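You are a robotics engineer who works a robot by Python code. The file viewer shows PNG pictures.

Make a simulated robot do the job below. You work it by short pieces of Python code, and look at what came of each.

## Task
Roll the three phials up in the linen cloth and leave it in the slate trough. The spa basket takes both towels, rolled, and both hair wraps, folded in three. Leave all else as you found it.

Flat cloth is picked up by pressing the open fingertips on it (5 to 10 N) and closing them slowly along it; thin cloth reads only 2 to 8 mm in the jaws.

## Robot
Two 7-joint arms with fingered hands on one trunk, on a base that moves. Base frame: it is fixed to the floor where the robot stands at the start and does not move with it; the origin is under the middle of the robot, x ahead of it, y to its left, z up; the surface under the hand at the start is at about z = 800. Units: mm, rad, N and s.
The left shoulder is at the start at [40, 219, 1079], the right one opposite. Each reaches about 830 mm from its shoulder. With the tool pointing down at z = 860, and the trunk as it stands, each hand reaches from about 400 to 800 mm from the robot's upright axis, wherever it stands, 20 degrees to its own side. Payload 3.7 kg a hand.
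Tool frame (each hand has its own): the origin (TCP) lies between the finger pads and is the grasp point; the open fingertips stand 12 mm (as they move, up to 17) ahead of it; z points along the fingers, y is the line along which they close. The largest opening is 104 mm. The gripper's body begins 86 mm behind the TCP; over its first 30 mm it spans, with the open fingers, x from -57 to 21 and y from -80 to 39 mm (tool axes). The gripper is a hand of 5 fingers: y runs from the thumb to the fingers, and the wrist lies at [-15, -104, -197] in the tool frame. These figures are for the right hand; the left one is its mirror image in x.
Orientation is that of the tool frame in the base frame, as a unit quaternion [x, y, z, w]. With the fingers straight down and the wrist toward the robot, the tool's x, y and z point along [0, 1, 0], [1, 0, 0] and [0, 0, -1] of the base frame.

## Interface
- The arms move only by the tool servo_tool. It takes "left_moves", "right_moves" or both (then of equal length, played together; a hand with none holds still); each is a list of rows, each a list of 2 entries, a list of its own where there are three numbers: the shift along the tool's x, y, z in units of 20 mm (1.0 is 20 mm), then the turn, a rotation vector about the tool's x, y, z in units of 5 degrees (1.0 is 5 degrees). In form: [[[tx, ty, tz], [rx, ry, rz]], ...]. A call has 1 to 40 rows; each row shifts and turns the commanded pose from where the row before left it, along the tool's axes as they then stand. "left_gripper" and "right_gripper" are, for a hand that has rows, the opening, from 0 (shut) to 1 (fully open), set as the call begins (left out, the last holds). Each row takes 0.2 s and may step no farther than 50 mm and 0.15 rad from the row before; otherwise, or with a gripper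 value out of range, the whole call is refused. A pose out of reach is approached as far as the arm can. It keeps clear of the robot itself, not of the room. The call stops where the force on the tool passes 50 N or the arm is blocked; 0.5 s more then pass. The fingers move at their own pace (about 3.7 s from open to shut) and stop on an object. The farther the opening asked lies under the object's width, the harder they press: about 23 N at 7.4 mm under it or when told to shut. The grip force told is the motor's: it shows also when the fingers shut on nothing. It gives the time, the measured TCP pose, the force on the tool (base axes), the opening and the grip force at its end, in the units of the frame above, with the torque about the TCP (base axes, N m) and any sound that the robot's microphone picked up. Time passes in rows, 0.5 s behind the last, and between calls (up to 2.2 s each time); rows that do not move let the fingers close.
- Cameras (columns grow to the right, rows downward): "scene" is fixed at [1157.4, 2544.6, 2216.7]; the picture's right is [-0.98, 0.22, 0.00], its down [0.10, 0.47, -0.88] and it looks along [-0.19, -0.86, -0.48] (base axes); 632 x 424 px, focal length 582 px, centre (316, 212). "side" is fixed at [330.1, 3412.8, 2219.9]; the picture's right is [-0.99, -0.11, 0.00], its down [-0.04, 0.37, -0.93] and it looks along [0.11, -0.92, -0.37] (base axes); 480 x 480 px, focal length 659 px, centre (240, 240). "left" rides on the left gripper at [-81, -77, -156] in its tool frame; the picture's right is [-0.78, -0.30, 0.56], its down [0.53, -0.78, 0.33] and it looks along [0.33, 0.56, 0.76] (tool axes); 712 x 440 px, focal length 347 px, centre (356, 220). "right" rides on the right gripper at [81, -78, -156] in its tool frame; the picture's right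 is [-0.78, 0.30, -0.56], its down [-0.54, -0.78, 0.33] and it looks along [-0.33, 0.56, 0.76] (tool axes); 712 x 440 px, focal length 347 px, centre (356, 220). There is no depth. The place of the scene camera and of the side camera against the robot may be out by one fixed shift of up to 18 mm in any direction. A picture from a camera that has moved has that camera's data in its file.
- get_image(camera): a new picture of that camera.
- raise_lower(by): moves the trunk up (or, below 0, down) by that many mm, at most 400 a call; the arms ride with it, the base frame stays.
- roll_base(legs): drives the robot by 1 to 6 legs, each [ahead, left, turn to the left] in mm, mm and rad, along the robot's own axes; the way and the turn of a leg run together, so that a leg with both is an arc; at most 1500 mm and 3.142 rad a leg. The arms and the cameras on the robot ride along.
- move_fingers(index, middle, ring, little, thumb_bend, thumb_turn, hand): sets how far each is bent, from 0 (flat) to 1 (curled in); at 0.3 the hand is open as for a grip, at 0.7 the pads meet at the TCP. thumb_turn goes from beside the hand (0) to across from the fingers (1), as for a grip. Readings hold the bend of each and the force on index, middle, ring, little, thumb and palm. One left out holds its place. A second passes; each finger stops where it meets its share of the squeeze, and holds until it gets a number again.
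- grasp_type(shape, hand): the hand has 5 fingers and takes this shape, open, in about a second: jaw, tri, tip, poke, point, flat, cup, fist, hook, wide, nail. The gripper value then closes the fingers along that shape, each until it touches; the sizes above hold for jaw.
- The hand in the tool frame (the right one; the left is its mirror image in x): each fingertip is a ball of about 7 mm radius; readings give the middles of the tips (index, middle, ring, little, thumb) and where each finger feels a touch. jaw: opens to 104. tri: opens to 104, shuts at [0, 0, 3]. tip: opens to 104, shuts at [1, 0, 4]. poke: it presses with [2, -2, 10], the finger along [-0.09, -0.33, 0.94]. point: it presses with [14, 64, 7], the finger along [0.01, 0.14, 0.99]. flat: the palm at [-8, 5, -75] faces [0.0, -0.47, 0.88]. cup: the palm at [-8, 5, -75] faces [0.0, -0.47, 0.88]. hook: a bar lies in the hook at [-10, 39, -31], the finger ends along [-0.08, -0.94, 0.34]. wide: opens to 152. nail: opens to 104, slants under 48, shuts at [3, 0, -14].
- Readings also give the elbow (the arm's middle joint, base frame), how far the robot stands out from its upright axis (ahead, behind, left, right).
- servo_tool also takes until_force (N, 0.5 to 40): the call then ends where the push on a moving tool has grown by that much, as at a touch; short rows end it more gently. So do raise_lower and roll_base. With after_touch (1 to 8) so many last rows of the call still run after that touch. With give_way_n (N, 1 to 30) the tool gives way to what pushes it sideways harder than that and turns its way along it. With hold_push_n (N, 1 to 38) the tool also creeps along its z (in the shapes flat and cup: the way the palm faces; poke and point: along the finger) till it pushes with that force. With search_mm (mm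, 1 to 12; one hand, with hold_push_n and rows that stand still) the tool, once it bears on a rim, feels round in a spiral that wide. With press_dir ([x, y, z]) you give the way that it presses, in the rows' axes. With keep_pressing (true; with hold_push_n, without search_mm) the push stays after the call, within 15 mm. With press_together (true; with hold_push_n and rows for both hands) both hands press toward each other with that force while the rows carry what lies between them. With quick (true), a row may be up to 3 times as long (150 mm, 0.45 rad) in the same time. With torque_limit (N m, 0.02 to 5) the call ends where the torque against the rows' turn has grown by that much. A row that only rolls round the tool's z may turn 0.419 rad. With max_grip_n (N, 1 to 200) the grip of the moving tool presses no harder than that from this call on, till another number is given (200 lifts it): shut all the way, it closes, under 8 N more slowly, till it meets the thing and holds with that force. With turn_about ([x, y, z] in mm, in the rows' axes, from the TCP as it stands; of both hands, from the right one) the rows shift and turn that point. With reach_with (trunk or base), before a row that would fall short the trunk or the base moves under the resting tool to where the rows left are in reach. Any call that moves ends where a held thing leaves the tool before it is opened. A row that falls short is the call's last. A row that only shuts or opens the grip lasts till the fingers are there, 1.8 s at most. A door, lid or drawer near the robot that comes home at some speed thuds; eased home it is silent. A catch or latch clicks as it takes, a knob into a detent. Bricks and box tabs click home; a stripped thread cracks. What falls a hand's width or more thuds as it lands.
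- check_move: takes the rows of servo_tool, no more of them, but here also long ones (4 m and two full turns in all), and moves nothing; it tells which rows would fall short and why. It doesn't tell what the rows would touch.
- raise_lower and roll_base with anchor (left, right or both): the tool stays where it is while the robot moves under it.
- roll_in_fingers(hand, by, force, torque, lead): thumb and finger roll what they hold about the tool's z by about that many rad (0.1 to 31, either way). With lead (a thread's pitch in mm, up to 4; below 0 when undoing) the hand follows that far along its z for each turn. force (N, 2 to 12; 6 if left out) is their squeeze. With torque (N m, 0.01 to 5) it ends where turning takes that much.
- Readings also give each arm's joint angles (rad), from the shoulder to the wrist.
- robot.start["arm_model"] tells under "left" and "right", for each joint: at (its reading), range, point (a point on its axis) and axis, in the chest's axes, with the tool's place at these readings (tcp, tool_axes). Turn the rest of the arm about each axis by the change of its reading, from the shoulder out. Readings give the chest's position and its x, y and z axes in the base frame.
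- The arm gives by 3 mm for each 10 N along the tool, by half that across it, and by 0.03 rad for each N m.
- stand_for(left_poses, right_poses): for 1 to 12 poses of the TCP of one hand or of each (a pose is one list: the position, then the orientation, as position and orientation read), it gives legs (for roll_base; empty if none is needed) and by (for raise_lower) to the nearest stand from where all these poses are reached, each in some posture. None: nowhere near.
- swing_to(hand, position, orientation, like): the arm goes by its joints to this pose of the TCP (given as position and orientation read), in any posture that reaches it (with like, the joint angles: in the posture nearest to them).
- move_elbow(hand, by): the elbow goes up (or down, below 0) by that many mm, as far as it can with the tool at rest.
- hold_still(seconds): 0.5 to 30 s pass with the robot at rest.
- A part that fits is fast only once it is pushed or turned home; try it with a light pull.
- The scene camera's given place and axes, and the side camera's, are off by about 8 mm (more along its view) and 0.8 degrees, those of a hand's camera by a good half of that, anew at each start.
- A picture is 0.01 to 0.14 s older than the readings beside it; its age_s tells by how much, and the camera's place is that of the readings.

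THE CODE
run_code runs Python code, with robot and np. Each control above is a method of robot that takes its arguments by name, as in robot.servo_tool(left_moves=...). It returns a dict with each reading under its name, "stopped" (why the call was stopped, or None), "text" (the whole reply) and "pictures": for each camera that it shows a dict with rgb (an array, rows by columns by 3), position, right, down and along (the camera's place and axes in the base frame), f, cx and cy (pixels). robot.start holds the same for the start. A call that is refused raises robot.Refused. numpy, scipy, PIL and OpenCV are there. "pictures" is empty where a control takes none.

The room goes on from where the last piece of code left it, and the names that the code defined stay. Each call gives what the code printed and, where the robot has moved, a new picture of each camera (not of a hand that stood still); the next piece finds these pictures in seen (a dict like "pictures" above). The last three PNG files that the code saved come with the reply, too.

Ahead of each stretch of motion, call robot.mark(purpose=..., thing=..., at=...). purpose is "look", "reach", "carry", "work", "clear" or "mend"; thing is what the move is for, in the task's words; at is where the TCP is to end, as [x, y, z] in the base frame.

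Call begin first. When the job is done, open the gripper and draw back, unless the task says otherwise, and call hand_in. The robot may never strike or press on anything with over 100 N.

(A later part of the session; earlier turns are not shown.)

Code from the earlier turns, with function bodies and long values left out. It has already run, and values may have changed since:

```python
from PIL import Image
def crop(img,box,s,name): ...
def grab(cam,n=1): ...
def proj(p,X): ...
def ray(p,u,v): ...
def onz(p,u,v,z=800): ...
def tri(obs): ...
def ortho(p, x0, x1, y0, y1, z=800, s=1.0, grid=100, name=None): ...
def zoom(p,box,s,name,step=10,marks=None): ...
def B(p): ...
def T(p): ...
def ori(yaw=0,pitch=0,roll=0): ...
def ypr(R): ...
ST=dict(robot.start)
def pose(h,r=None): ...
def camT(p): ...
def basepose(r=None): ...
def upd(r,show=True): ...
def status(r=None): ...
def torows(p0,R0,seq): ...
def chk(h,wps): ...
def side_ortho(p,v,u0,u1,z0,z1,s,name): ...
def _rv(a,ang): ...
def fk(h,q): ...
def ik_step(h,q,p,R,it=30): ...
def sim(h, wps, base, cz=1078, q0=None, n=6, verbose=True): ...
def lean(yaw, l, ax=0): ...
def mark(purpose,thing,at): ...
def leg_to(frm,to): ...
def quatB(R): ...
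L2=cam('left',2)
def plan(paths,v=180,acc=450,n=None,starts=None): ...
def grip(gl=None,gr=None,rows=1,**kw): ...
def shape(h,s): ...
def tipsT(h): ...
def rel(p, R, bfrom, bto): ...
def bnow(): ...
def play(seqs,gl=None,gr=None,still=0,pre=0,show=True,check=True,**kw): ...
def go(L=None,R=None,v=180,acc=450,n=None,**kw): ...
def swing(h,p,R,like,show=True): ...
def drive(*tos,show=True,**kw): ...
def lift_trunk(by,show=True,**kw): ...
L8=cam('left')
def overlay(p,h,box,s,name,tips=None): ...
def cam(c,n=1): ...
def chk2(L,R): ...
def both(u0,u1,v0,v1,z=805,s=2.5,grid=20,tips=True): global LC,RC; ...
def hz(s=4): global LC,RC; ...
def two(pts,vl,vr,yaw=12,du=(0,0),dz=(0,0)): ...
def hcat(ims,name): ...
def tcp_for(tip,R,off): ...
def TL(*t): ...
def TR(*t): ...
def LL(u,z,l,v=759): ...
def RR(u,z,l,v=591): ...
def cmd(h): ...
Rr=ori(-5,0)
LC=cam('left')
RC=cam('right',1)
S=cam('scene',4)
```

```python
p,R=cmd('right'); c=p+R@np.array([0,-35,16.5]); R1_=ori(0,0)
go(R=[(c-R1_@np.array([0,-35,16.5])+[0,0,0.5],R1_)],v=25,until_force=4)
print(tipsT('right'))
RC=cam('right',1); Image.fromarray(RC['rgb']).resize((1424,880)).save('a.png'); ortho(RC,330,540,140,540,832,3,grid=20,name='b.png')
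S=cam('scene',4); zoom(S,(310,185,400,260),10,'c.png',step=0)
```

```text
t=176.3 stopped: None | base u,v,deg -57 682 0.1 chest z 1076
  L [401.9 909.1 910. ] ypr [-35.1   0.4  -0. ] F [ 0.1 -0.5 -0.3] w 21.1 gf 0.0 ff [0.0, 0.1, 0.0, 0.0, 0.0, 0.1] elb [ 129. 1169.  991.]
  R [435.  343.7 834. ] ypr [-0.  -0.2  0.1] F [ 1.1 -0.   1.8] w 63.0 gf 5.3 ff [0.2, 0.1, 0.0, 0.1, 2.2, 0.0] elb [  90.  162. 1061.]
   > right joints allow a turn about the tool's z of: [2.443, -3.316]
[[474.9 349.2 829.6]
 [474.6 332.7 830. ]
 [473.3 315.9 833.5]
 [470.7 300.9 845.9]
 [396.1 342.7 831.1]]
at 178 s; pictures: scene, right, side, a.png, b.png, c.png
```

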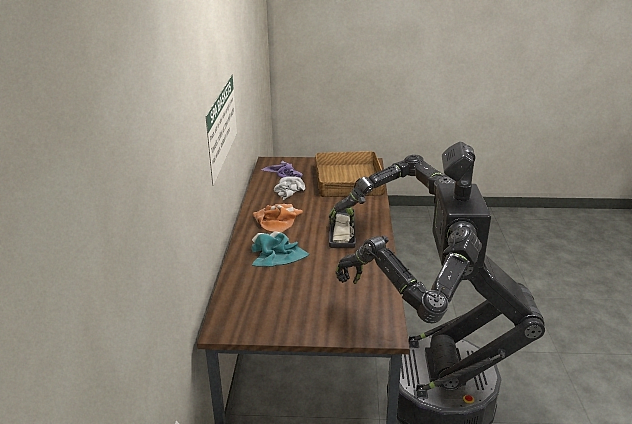

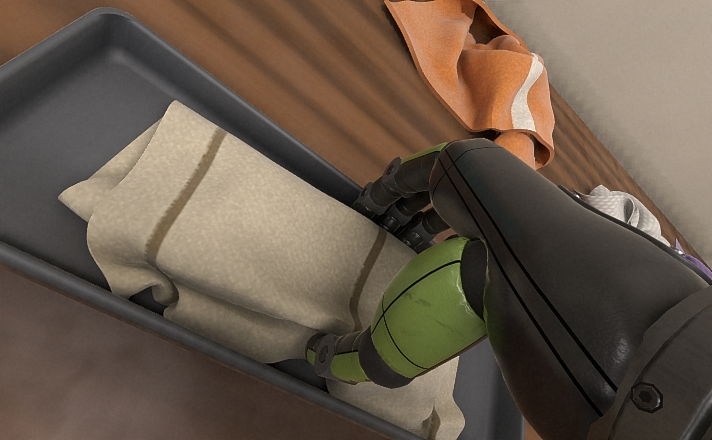

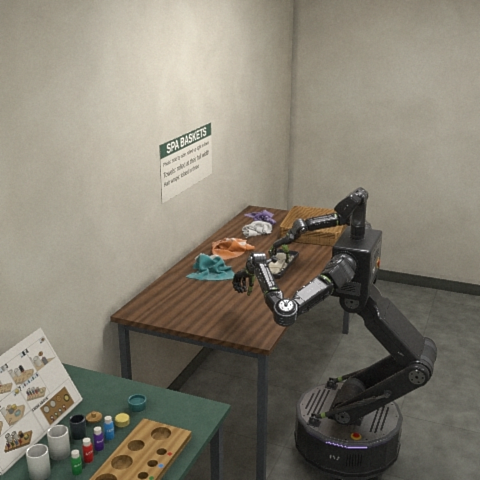

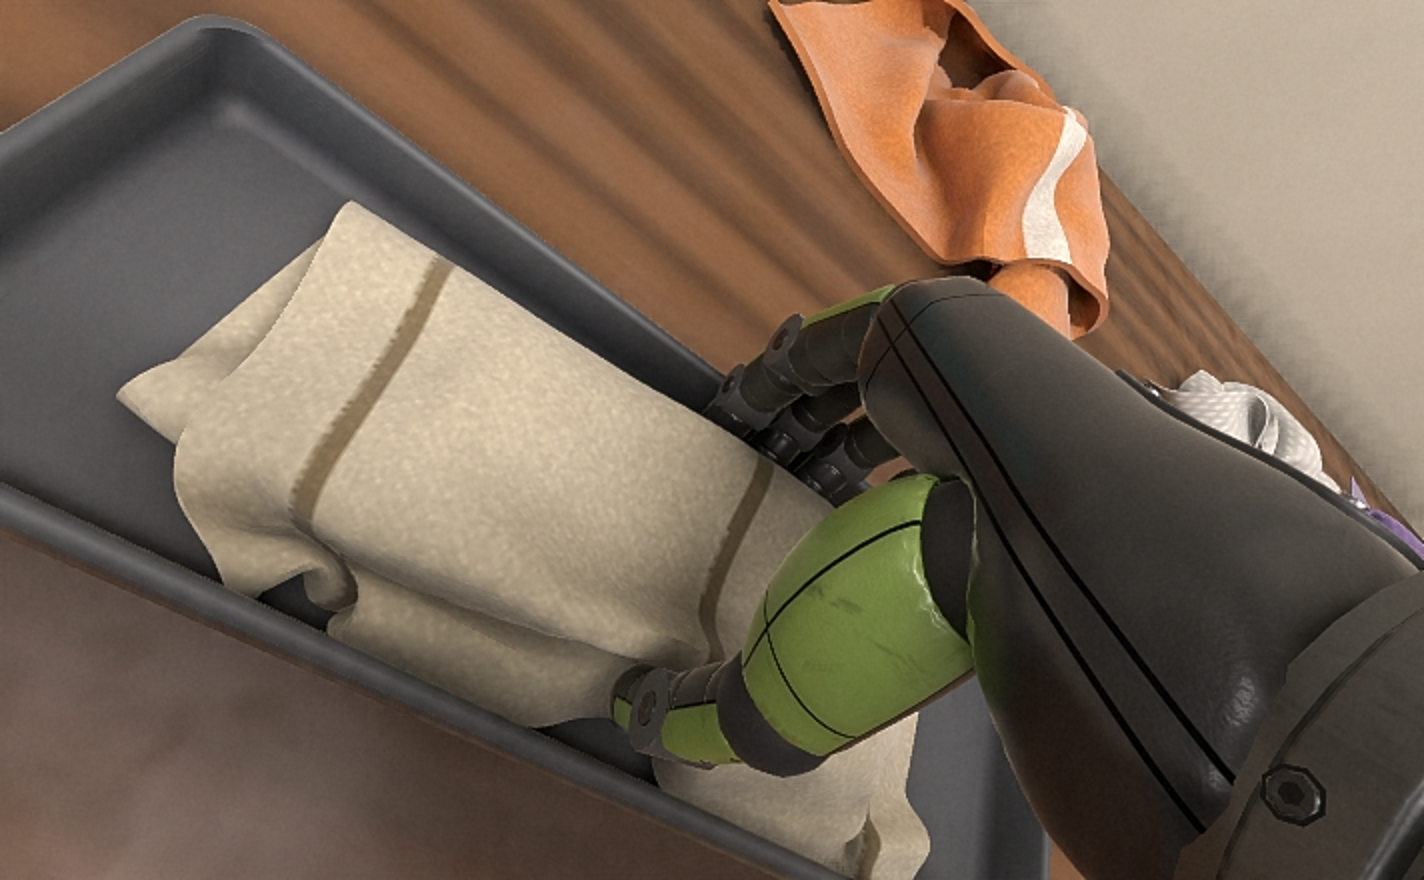

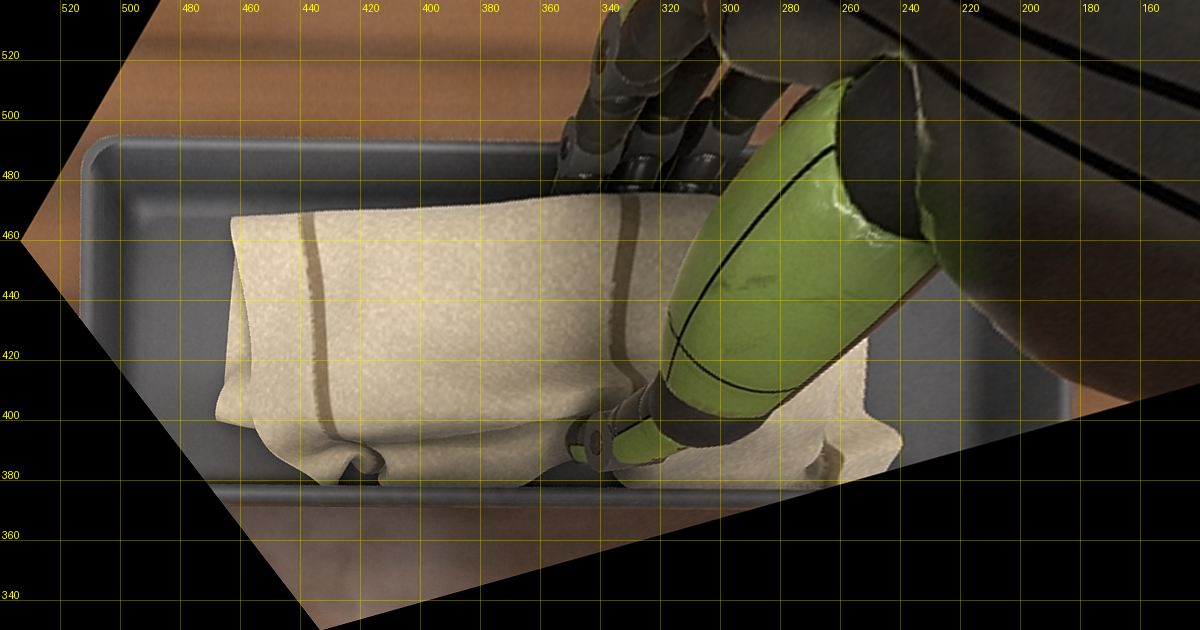

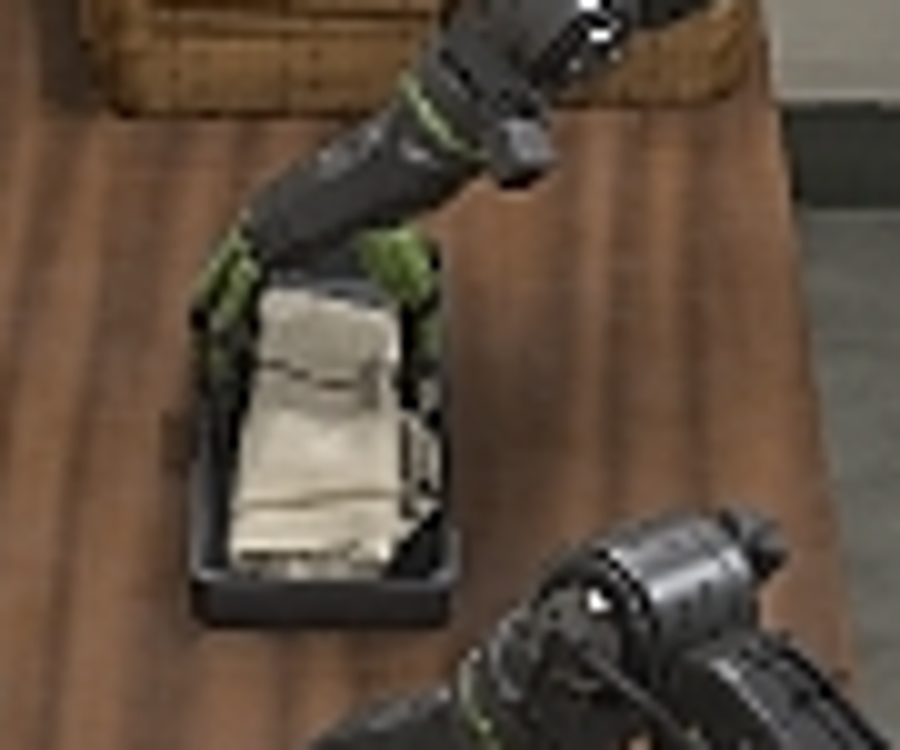

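```python
mark('clear','linen roll',[470,345,930])
grip(gr=0.72,rows=2,show=False); status()
go(R=[([435,344,860],ori(0,0)),([450,345,930],ori(10,0))],v=100,acc=200)
RC=cam('right',2); zoom(RC,(0,60,500,440),2.6,'a.png',step=0); ortho(RC,330,540,140,540,832,3,grid=20,name='b.png')
S=cam('scene',4); zoom(S,(310,185,400,260),10,'c.png',step=0)
```

```text
t=180.5 stopped: None | base u,v,deg -57 682 0.1 chest z 1076
  L [401.9 909.  910. ] ypr [-35.1   0.3   0. ] F [ 0.1 -0.4 -0.3] w 21.1 gf 0.0 ff [0.1, 0.1, 0.1, 0.0, 0.0, 0.0] elb [ 129. 1169.  991.]
  R [434.8 343.7 834.2] ypr [-0.1 -0.1  0.1] F [0.4 0.  0. ] w 75.2 gf 0.0 ff [0.0, 0.1, 0.0, 0.0, 0.0, 0.0] elb [  90.  162. 1061.]
   > right joints allow a turn about the tool's z of: [2.443, -3.316]
t=182.4 stopped: None | base u,v,deg -57 682 0.1 chest z 1076
  L [402.  908.9 910. ] ypr [-35.1   0.3   0. ] F [ 0.1 -0.4 -0.2] w 21.1 gf 0.0 ff [0.0, 0.0, 0.1, 0.0, 0.1, 0.0] elb [ 129. 1169.  991.]
  R [451.  344.6 928.6] ypr [10.2 -0.2 -0.1] F [ 0.2 -0.   0.1] w 75.2 gf 0.1 ff [0.1, 0.0, 0.0, 0.0, 0.1, 0.1] elb [ 100.  166. 1079.]
   > right joints allow a turn about the tool's z of: [2.967, -2.967]
at 182 s; pictures: scene, right, side, a.png, b.png, c.png
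```

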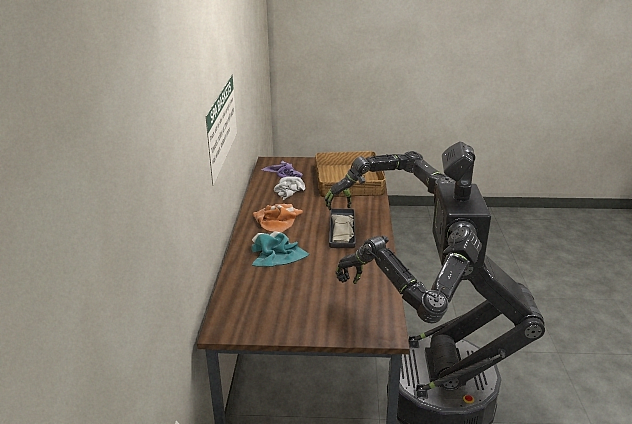

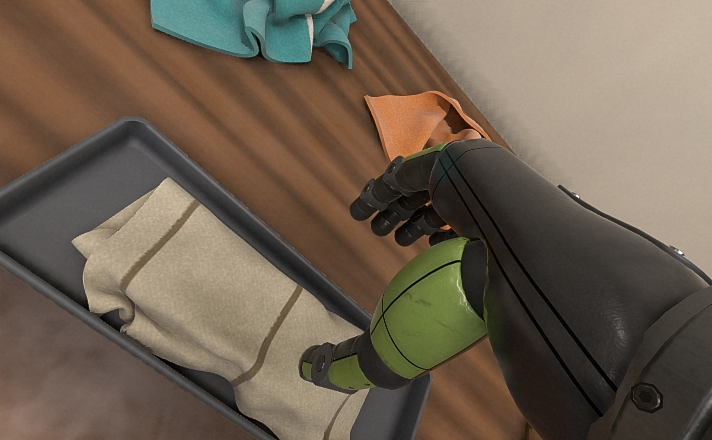

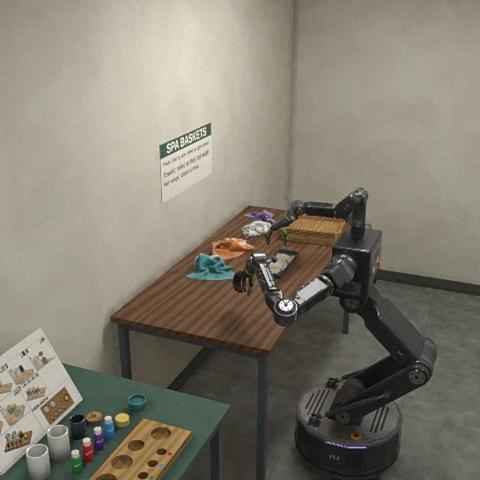

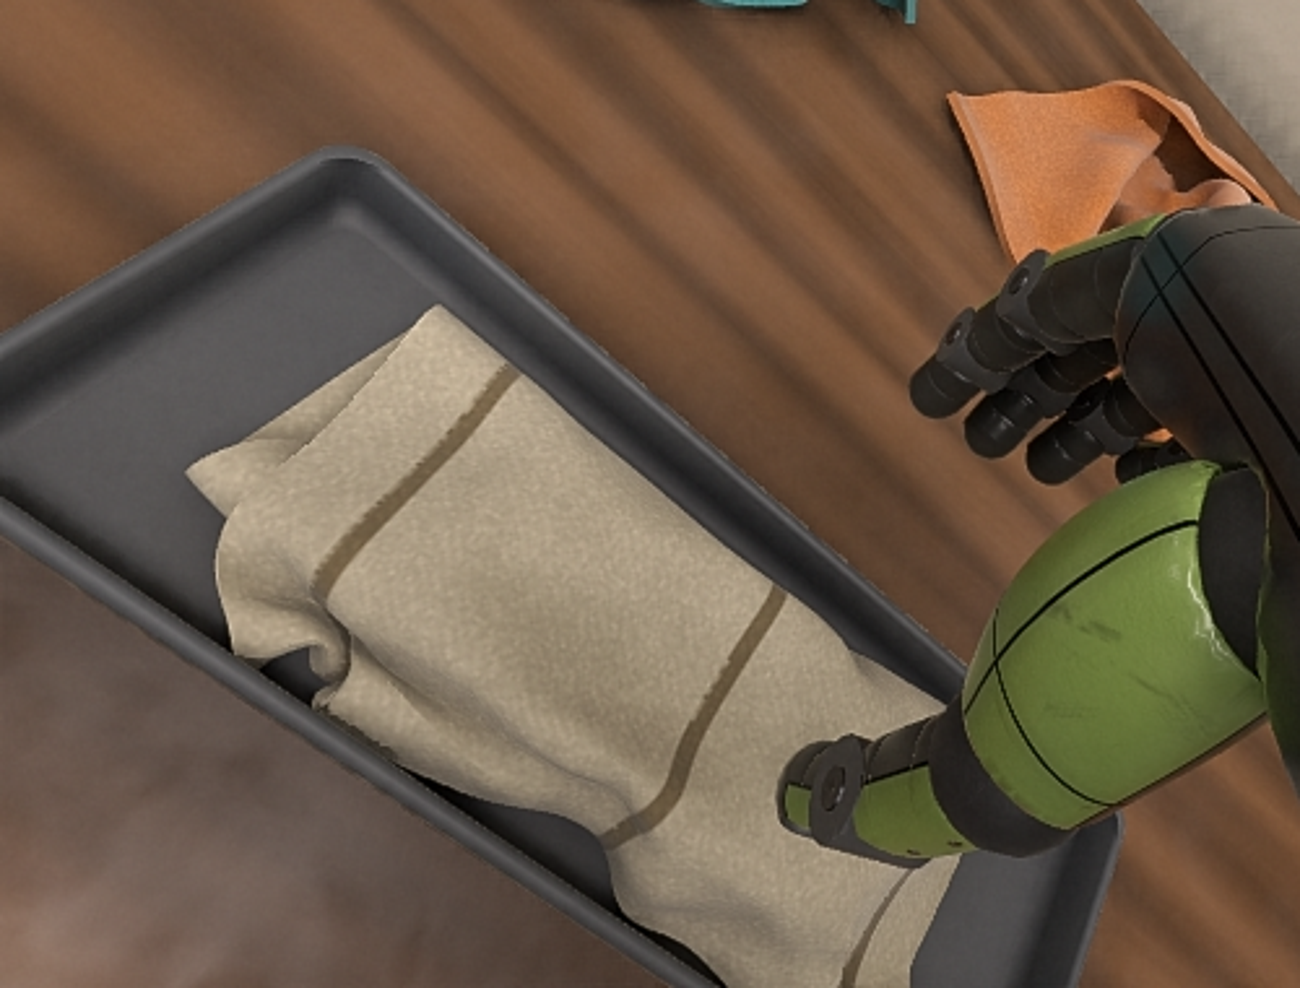

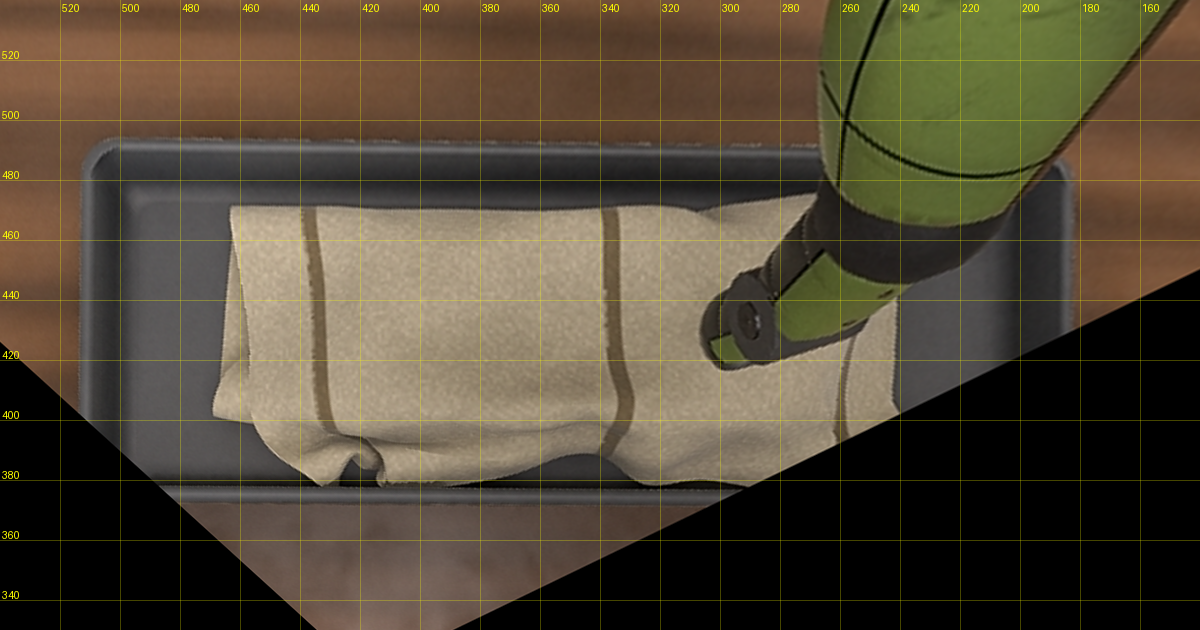

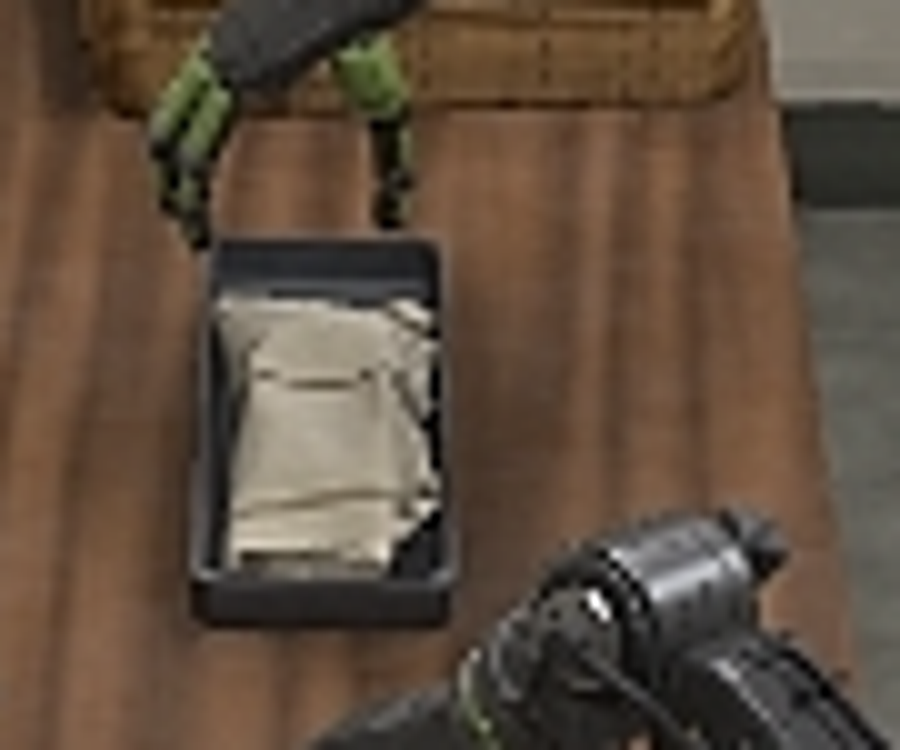

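```python
S1=cam('scene',6)
a=ortho(S1,520,950,130,760,805,1.6,grid=50); b=ortho(L8,520,950,130,760,806,1.6,grid=50)
hcat([a],'a.png'); hcat([b],'b.png')
c=zoom(L8,(60,0,280,240),4,None,step=0); d=zoom(L2,(200,0,320,170),5.5,None,step=0); hcat([c,d],'c.png')
```

```text
at 182 s; pictures: a.png, b.png, c.png
```

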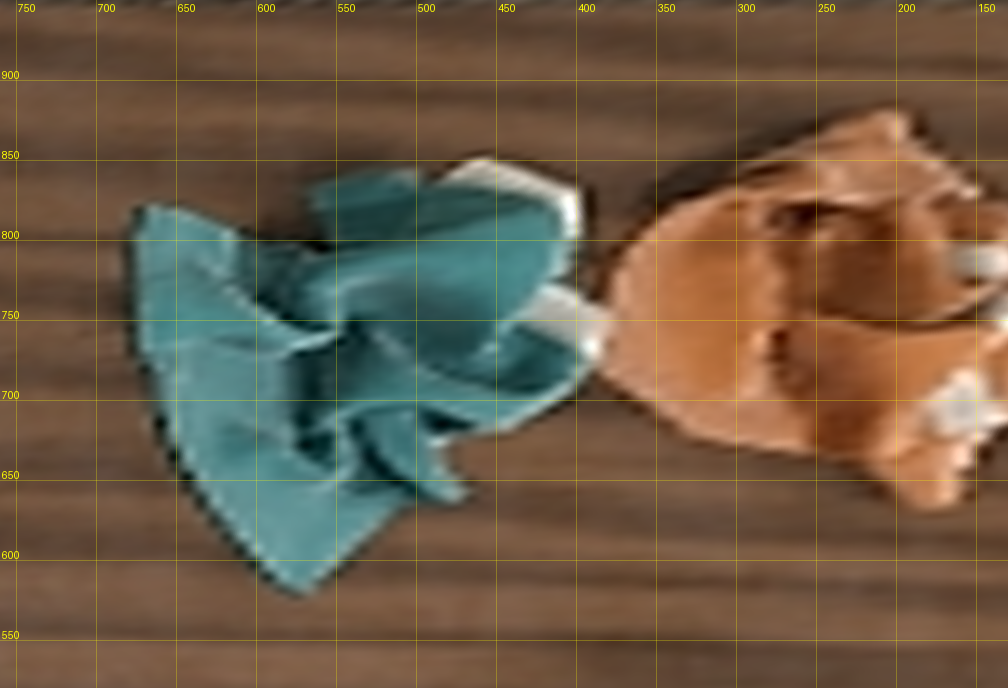

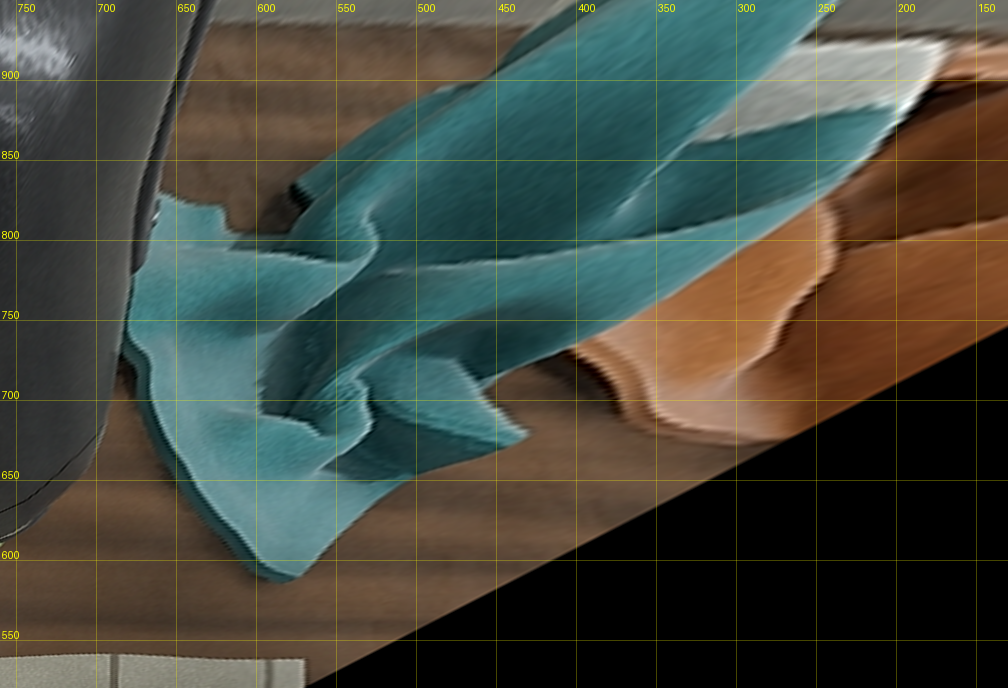

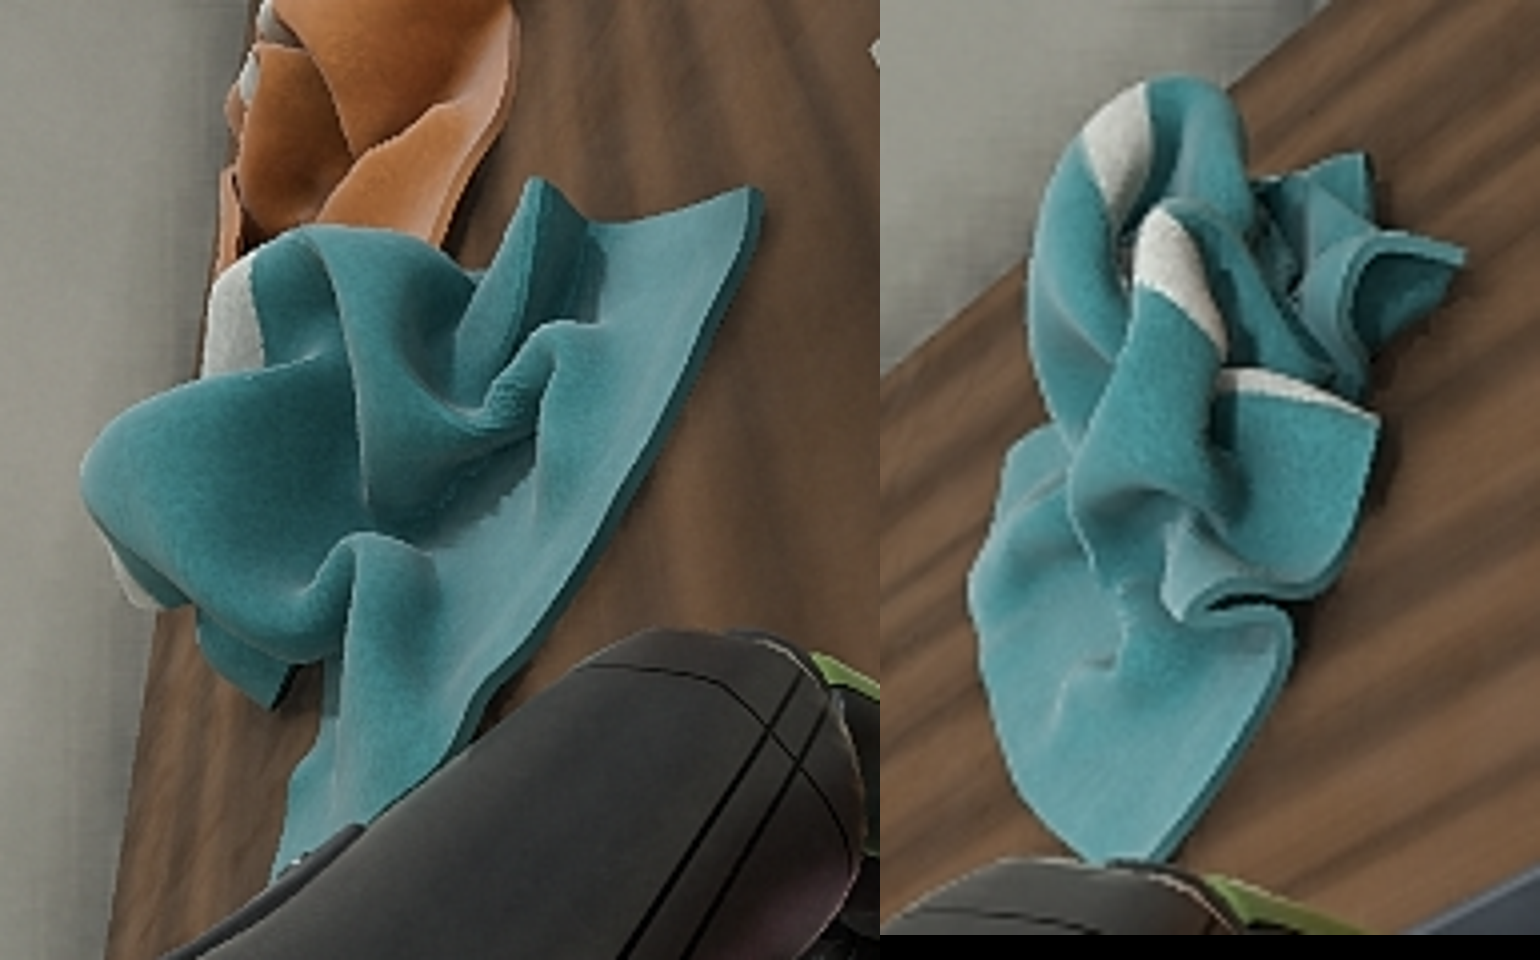

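```python
print(ST['left_joint angles'],ST['right_joint angles'])
BT=(75,520,-12)
q1,_=sim('left',[([775,650,900],ori(-15)),([785,652,818],ori(-15))],BT)
q2,_=sim('right',[([600,575,900],ori(35)),([612,585,818],ori(35))],BT)
print('lifted')
q1b,_=sim('left',[([730,690,1000],ori(0,15)),([620,690,1150],ori(10,35)),([600,650,1230],ori(15,45))],BT,q0=q1)
q2b,_=sim('right',[([600,500,1000],ori(45,10)),([560,430,1150],ori(45,30)),([550,410,1230],ori(40,45))],BT,q0=q2)
```

```text
[0.949, 1.051, -0.686, 2.054, 1.304, -1.354, 0.215] [1.564, 1.258, -1.396, 1.854, 1.34, -1.148, 0.461]
  err 0 0.00 q [ 1.25  0.64 -0.89  1.23  0.91 -1.31  0.37] margin 0.70 j6 elbow [ 444.  844. 1007.] wrist [ 678.  692. 1097.]
  err 0 0.00 q [ 1.13  0.62 -0.94  1.15  0.88 -1.12  0.36] margin 0.88 j6 elbow [436. 840. 977.] wrist [ 688.  694. 1015.]
  err 0 0.00 q [ 1.55  0.01 -1.48  1.35  1.19 -1.1   0.59] margin 0.41 j2 elbow [ 381.  247. 1074.] wrist [ 523.  503. 1097.]
  err 0 0.00 q [ 1.4  -0.05 -1.55  1.24  1.07 -0.98  0.57] margin 0.36 j2 elbow [ 379.  265. 1026.] wrist [ 535.  513. 1015.]
lifted
  err 0 0.00 q [ 1.3   0.88 -0.9   1.72  0.74 -1.45  0.83] margin 0.56 j6 elbow [ 412.  909. 1033.] wrist [ 578.  705. 1164.]
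  err 0 0.00 q [ 1.76  0.98 -1.12  2.18  0.71 -1.82  1.2 ] margin 0.19 j6 elbow [ 393.  933. 1125.] wrist [ 422.  670. 1252.]
  err 0 0.00 q [ 2.3   0.8  -1.59  2.11  0.8  -1.85  1.44] margin 0.16 j6 elbow [ 375.  896. 1236.] wrist [ 390.  609. 1296.]
  err 0 0.00 q [ 1.61  0.29 -1.3   1.53  1.38 -1.06  0.28] margin 0.69 j2 elbow [ 354.  160. 1095.] wrist [ 514.  393. 1176.]
  err 0 0.00 q [ 1.67  0.6  -1.06  1.78  1.5  -0.97  0.28] margin 0.74 j4 elbow [ 297.   79. 1115.] wrist [ 437.  286. 1269.]
  err 0 0.00 q [ 1.69  0.68 -0.96  1.87  1.36 -0.85  0.45] margin 0.65 j4 elbow [ 275.   59. 1121.] wrist [ 396.  261. 1296.]
at 182 s; pictures: none, as the robot has not moved
```

```python
BT=(72,545,-12)
mark('reach','teal towel',[780,652,880])
drive(BT,show=False)
go(L=[([690,668,915],ori(-28)),([770,660,885],ori(-12,-1.5))],R=[([540,380,935],ori(18)),([590,572,885],ori(36,-1.5))],v=220,gl=0.39,gr=0.39)
both(520,900,440,760,807,3)
```

```text
t=188.4 stopped: None | base u,v,deg 74 540 -12.1 chest z 1074
  L [770.6 660.1 885.2] ypr [-12.2  -1.3  -0.3] F [ 0.  -0.4 -0.1] w 40.3 gf 0.1 ff [0.1, 0.0, 0.0, 0.0, 0.1, 0.0] elb [445. 854. 991.]
  R [590.9 571.8 883.8] ypr [35.7 -1.9  0.1] F [ 0.1 -0.1  0.3] w 40.9 gf 0.1 ff [0.0, 0.1, 0.0, 0.0, 0.1, 0.0] elb [ 374.  246. 1066.]
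   > left joints allow a turn about the tool's z of: [1.047, -1.571]
   > right joints allow a turn about the tool's z of: [1.571, -1.222]
at 188 s; pictures: scene, right, left, side, a.png, b.png
```

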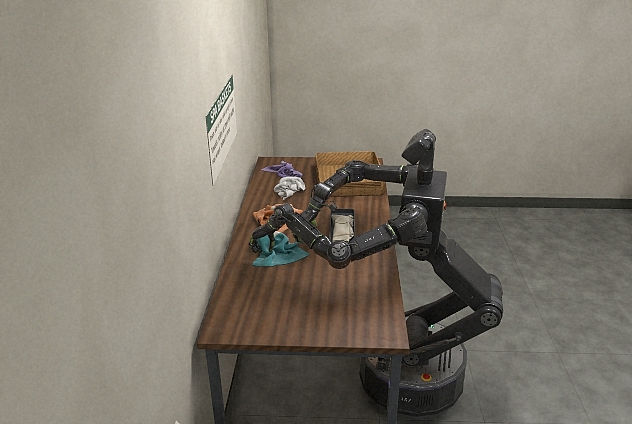

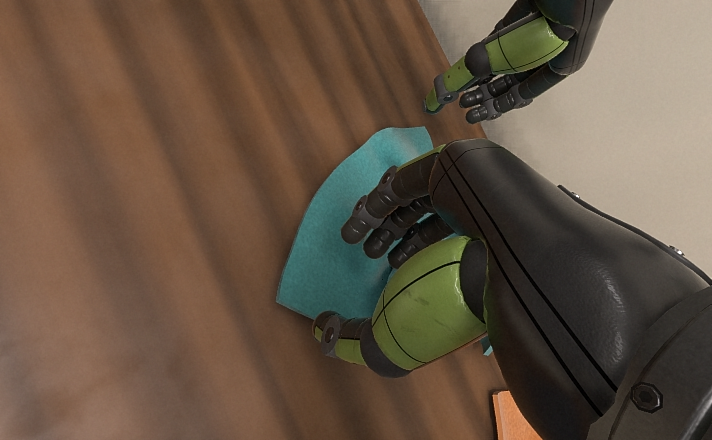

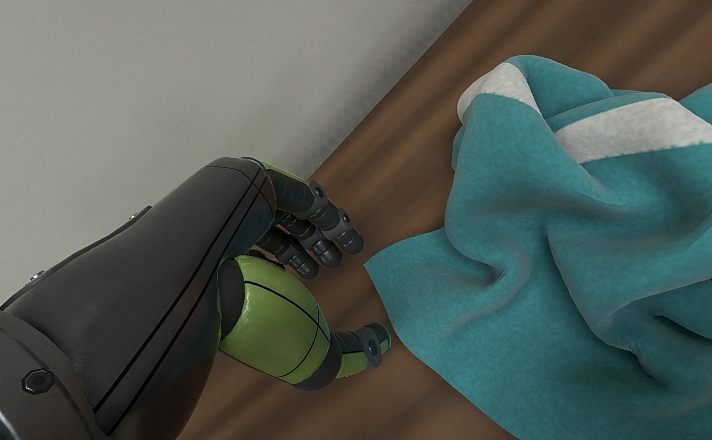

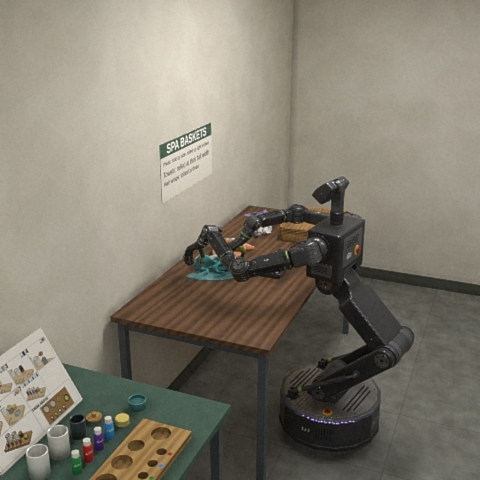

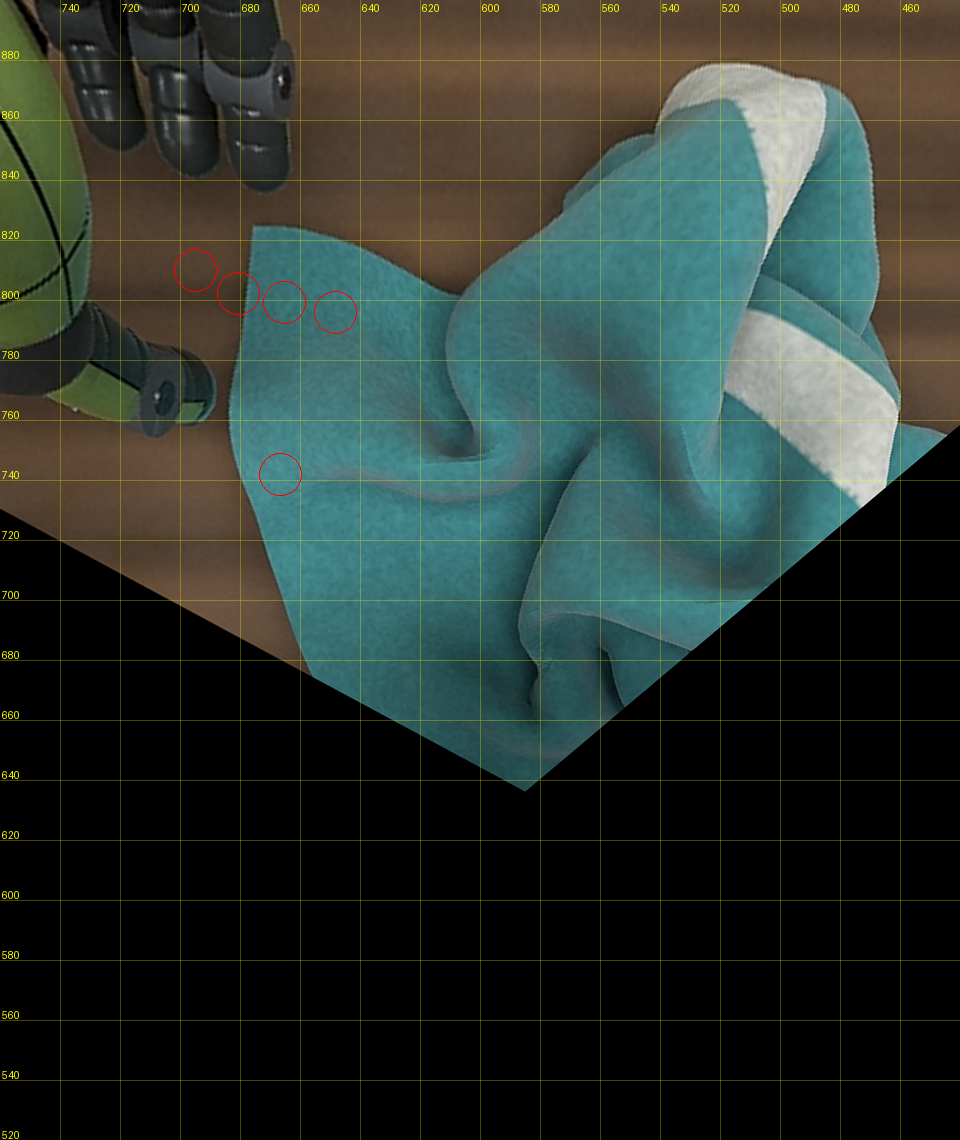

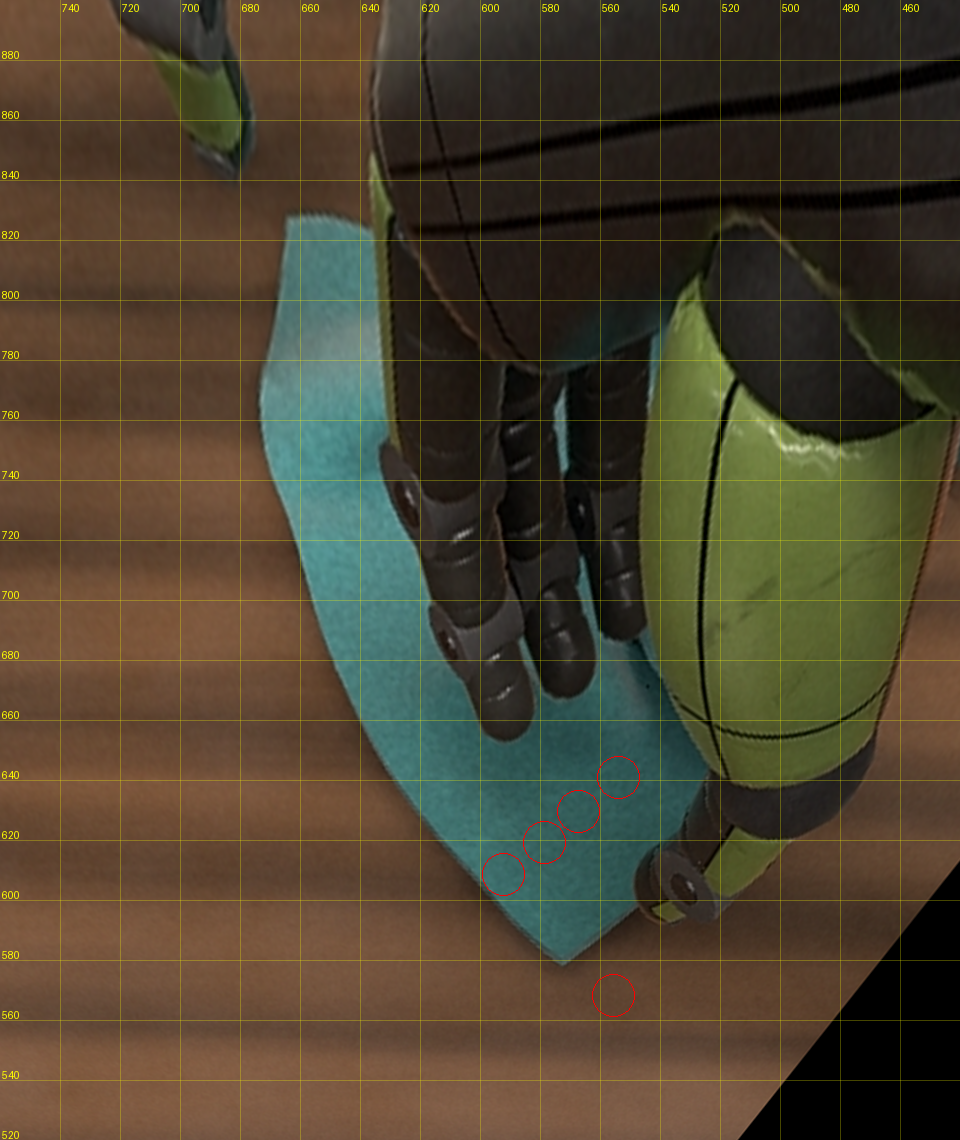

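```python
def pinch(L=None,R=None,dl=None,dr=None,force=9,gmax=22,zfrom=None,nclose=9,v=70,show=True):
    # L,R: (point just above the cloth, orientation); dl,dr: drift while closing
    hs={}
    if L is not None: hs['left']=L
    if R is not None: hs['right']=R
    go(**{k[0].upper():[(np.array(x[0],float)+[0,0,12],x[1]),(x[0],x[1])] for k,x in hs.items()},v=v,show=False)
    play({h:[] for h in hs},still=5,hold_push_n=force,show=show)
    seqs={}
    for h,x in hs.items():
        d=np.array((dl if h=='left' else dr) if (dl if h=='left' else dr) is not None else [0,0,0],float); p=cmd(h)[0]
        seqs[h]=[(p+d*s,x[1]) for s in (.22,.4,.58,.74,.88,1)]
    play(seqs,gl=0 if L is not None else None,gr=0 if R is not None else None,still=nclose-6,hold_push_n=force,max_grip_n=gmax,show=show,check=False)
    for h in hs: print(h,ST[h+'_fingertips'])
mark('reach','teal towel',[786,661,818])
pinch(L=([786,661,828],ori(-10,-1.5)),R=([613.5,581,826],ori(40,-1.5)),dl=[-16,2,0],dr=[12,10,0])
hz()
```

```text
t=192.1 stopped: None | base u,v,deg 74 540 -12.1 chest z 1074
  L [786.6 661.8 818. ] ypr [-10.2  -0.8  -0.2] F [0.6 0.2 7.3] w 41.2 gf 0.0 ff [0.0, 0.1, 0.0, 0.1, 0.1, 0.0] elb [440. 842. 965.]
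  R [613.1 580.7 815.5] ypr [39.9 -1.1  0.1] F [ 0.1 -0.4  9. ] w 40.6 gf 0.0 ff [0.1, 0.1, 0.0, 0.1, 0.0, 0.0] elb [ 374.  266. 1023.]
   > left joints allow a turn about the tool's z of: [0.873, -1.222]
   > right joints allow a turn about the tool's z of: [1.396, -1.047]
t=194.4 stopped: None | base u,v,deg 74 540 -12.1 chest z 1074
  L [771.1 663.3 818.1] ypr [-10.2  -0.9  -0.2] F [0.5 1.3 8.7] w 0.0 gf 22.1 ff [0.0, 0.0, 0.0, 0.1, 0.0, 0.1] elb [433. 854. 959.]
  R [623.9 591.  815.4] ypr [39.9 -1.6  0.1] F [-0.6 -0.4  8.8] w 0.0 gf 22.2 ff [0.1, 0.0, 0.0, 0.1, 0.1, 0.0] elb [ 376.  283. 1023.]
   > left joints allow a turn about the tool's z of: [1.047, -1.396]
   > right joints allow a turn about the tool's z of: [1.222, -0.873]
left [[-8.1, 6.2, 5.8], [11.4, 6.8, 3.8], [27.1, 0.1, 1.6], [43.1, 1.8, -11.4], [0.2, -11.0, 2.9]]
right [[7.3, 3.0, 4.3], [-11.2, 6.4, 3.7], [-27.8, -0.3, -0.4], [-43.2, 1.4, -12.0], [-1.7, -9.7, 2.9]]
at 195 s; pictures: scene, right, left, side, a.png, b.png
```

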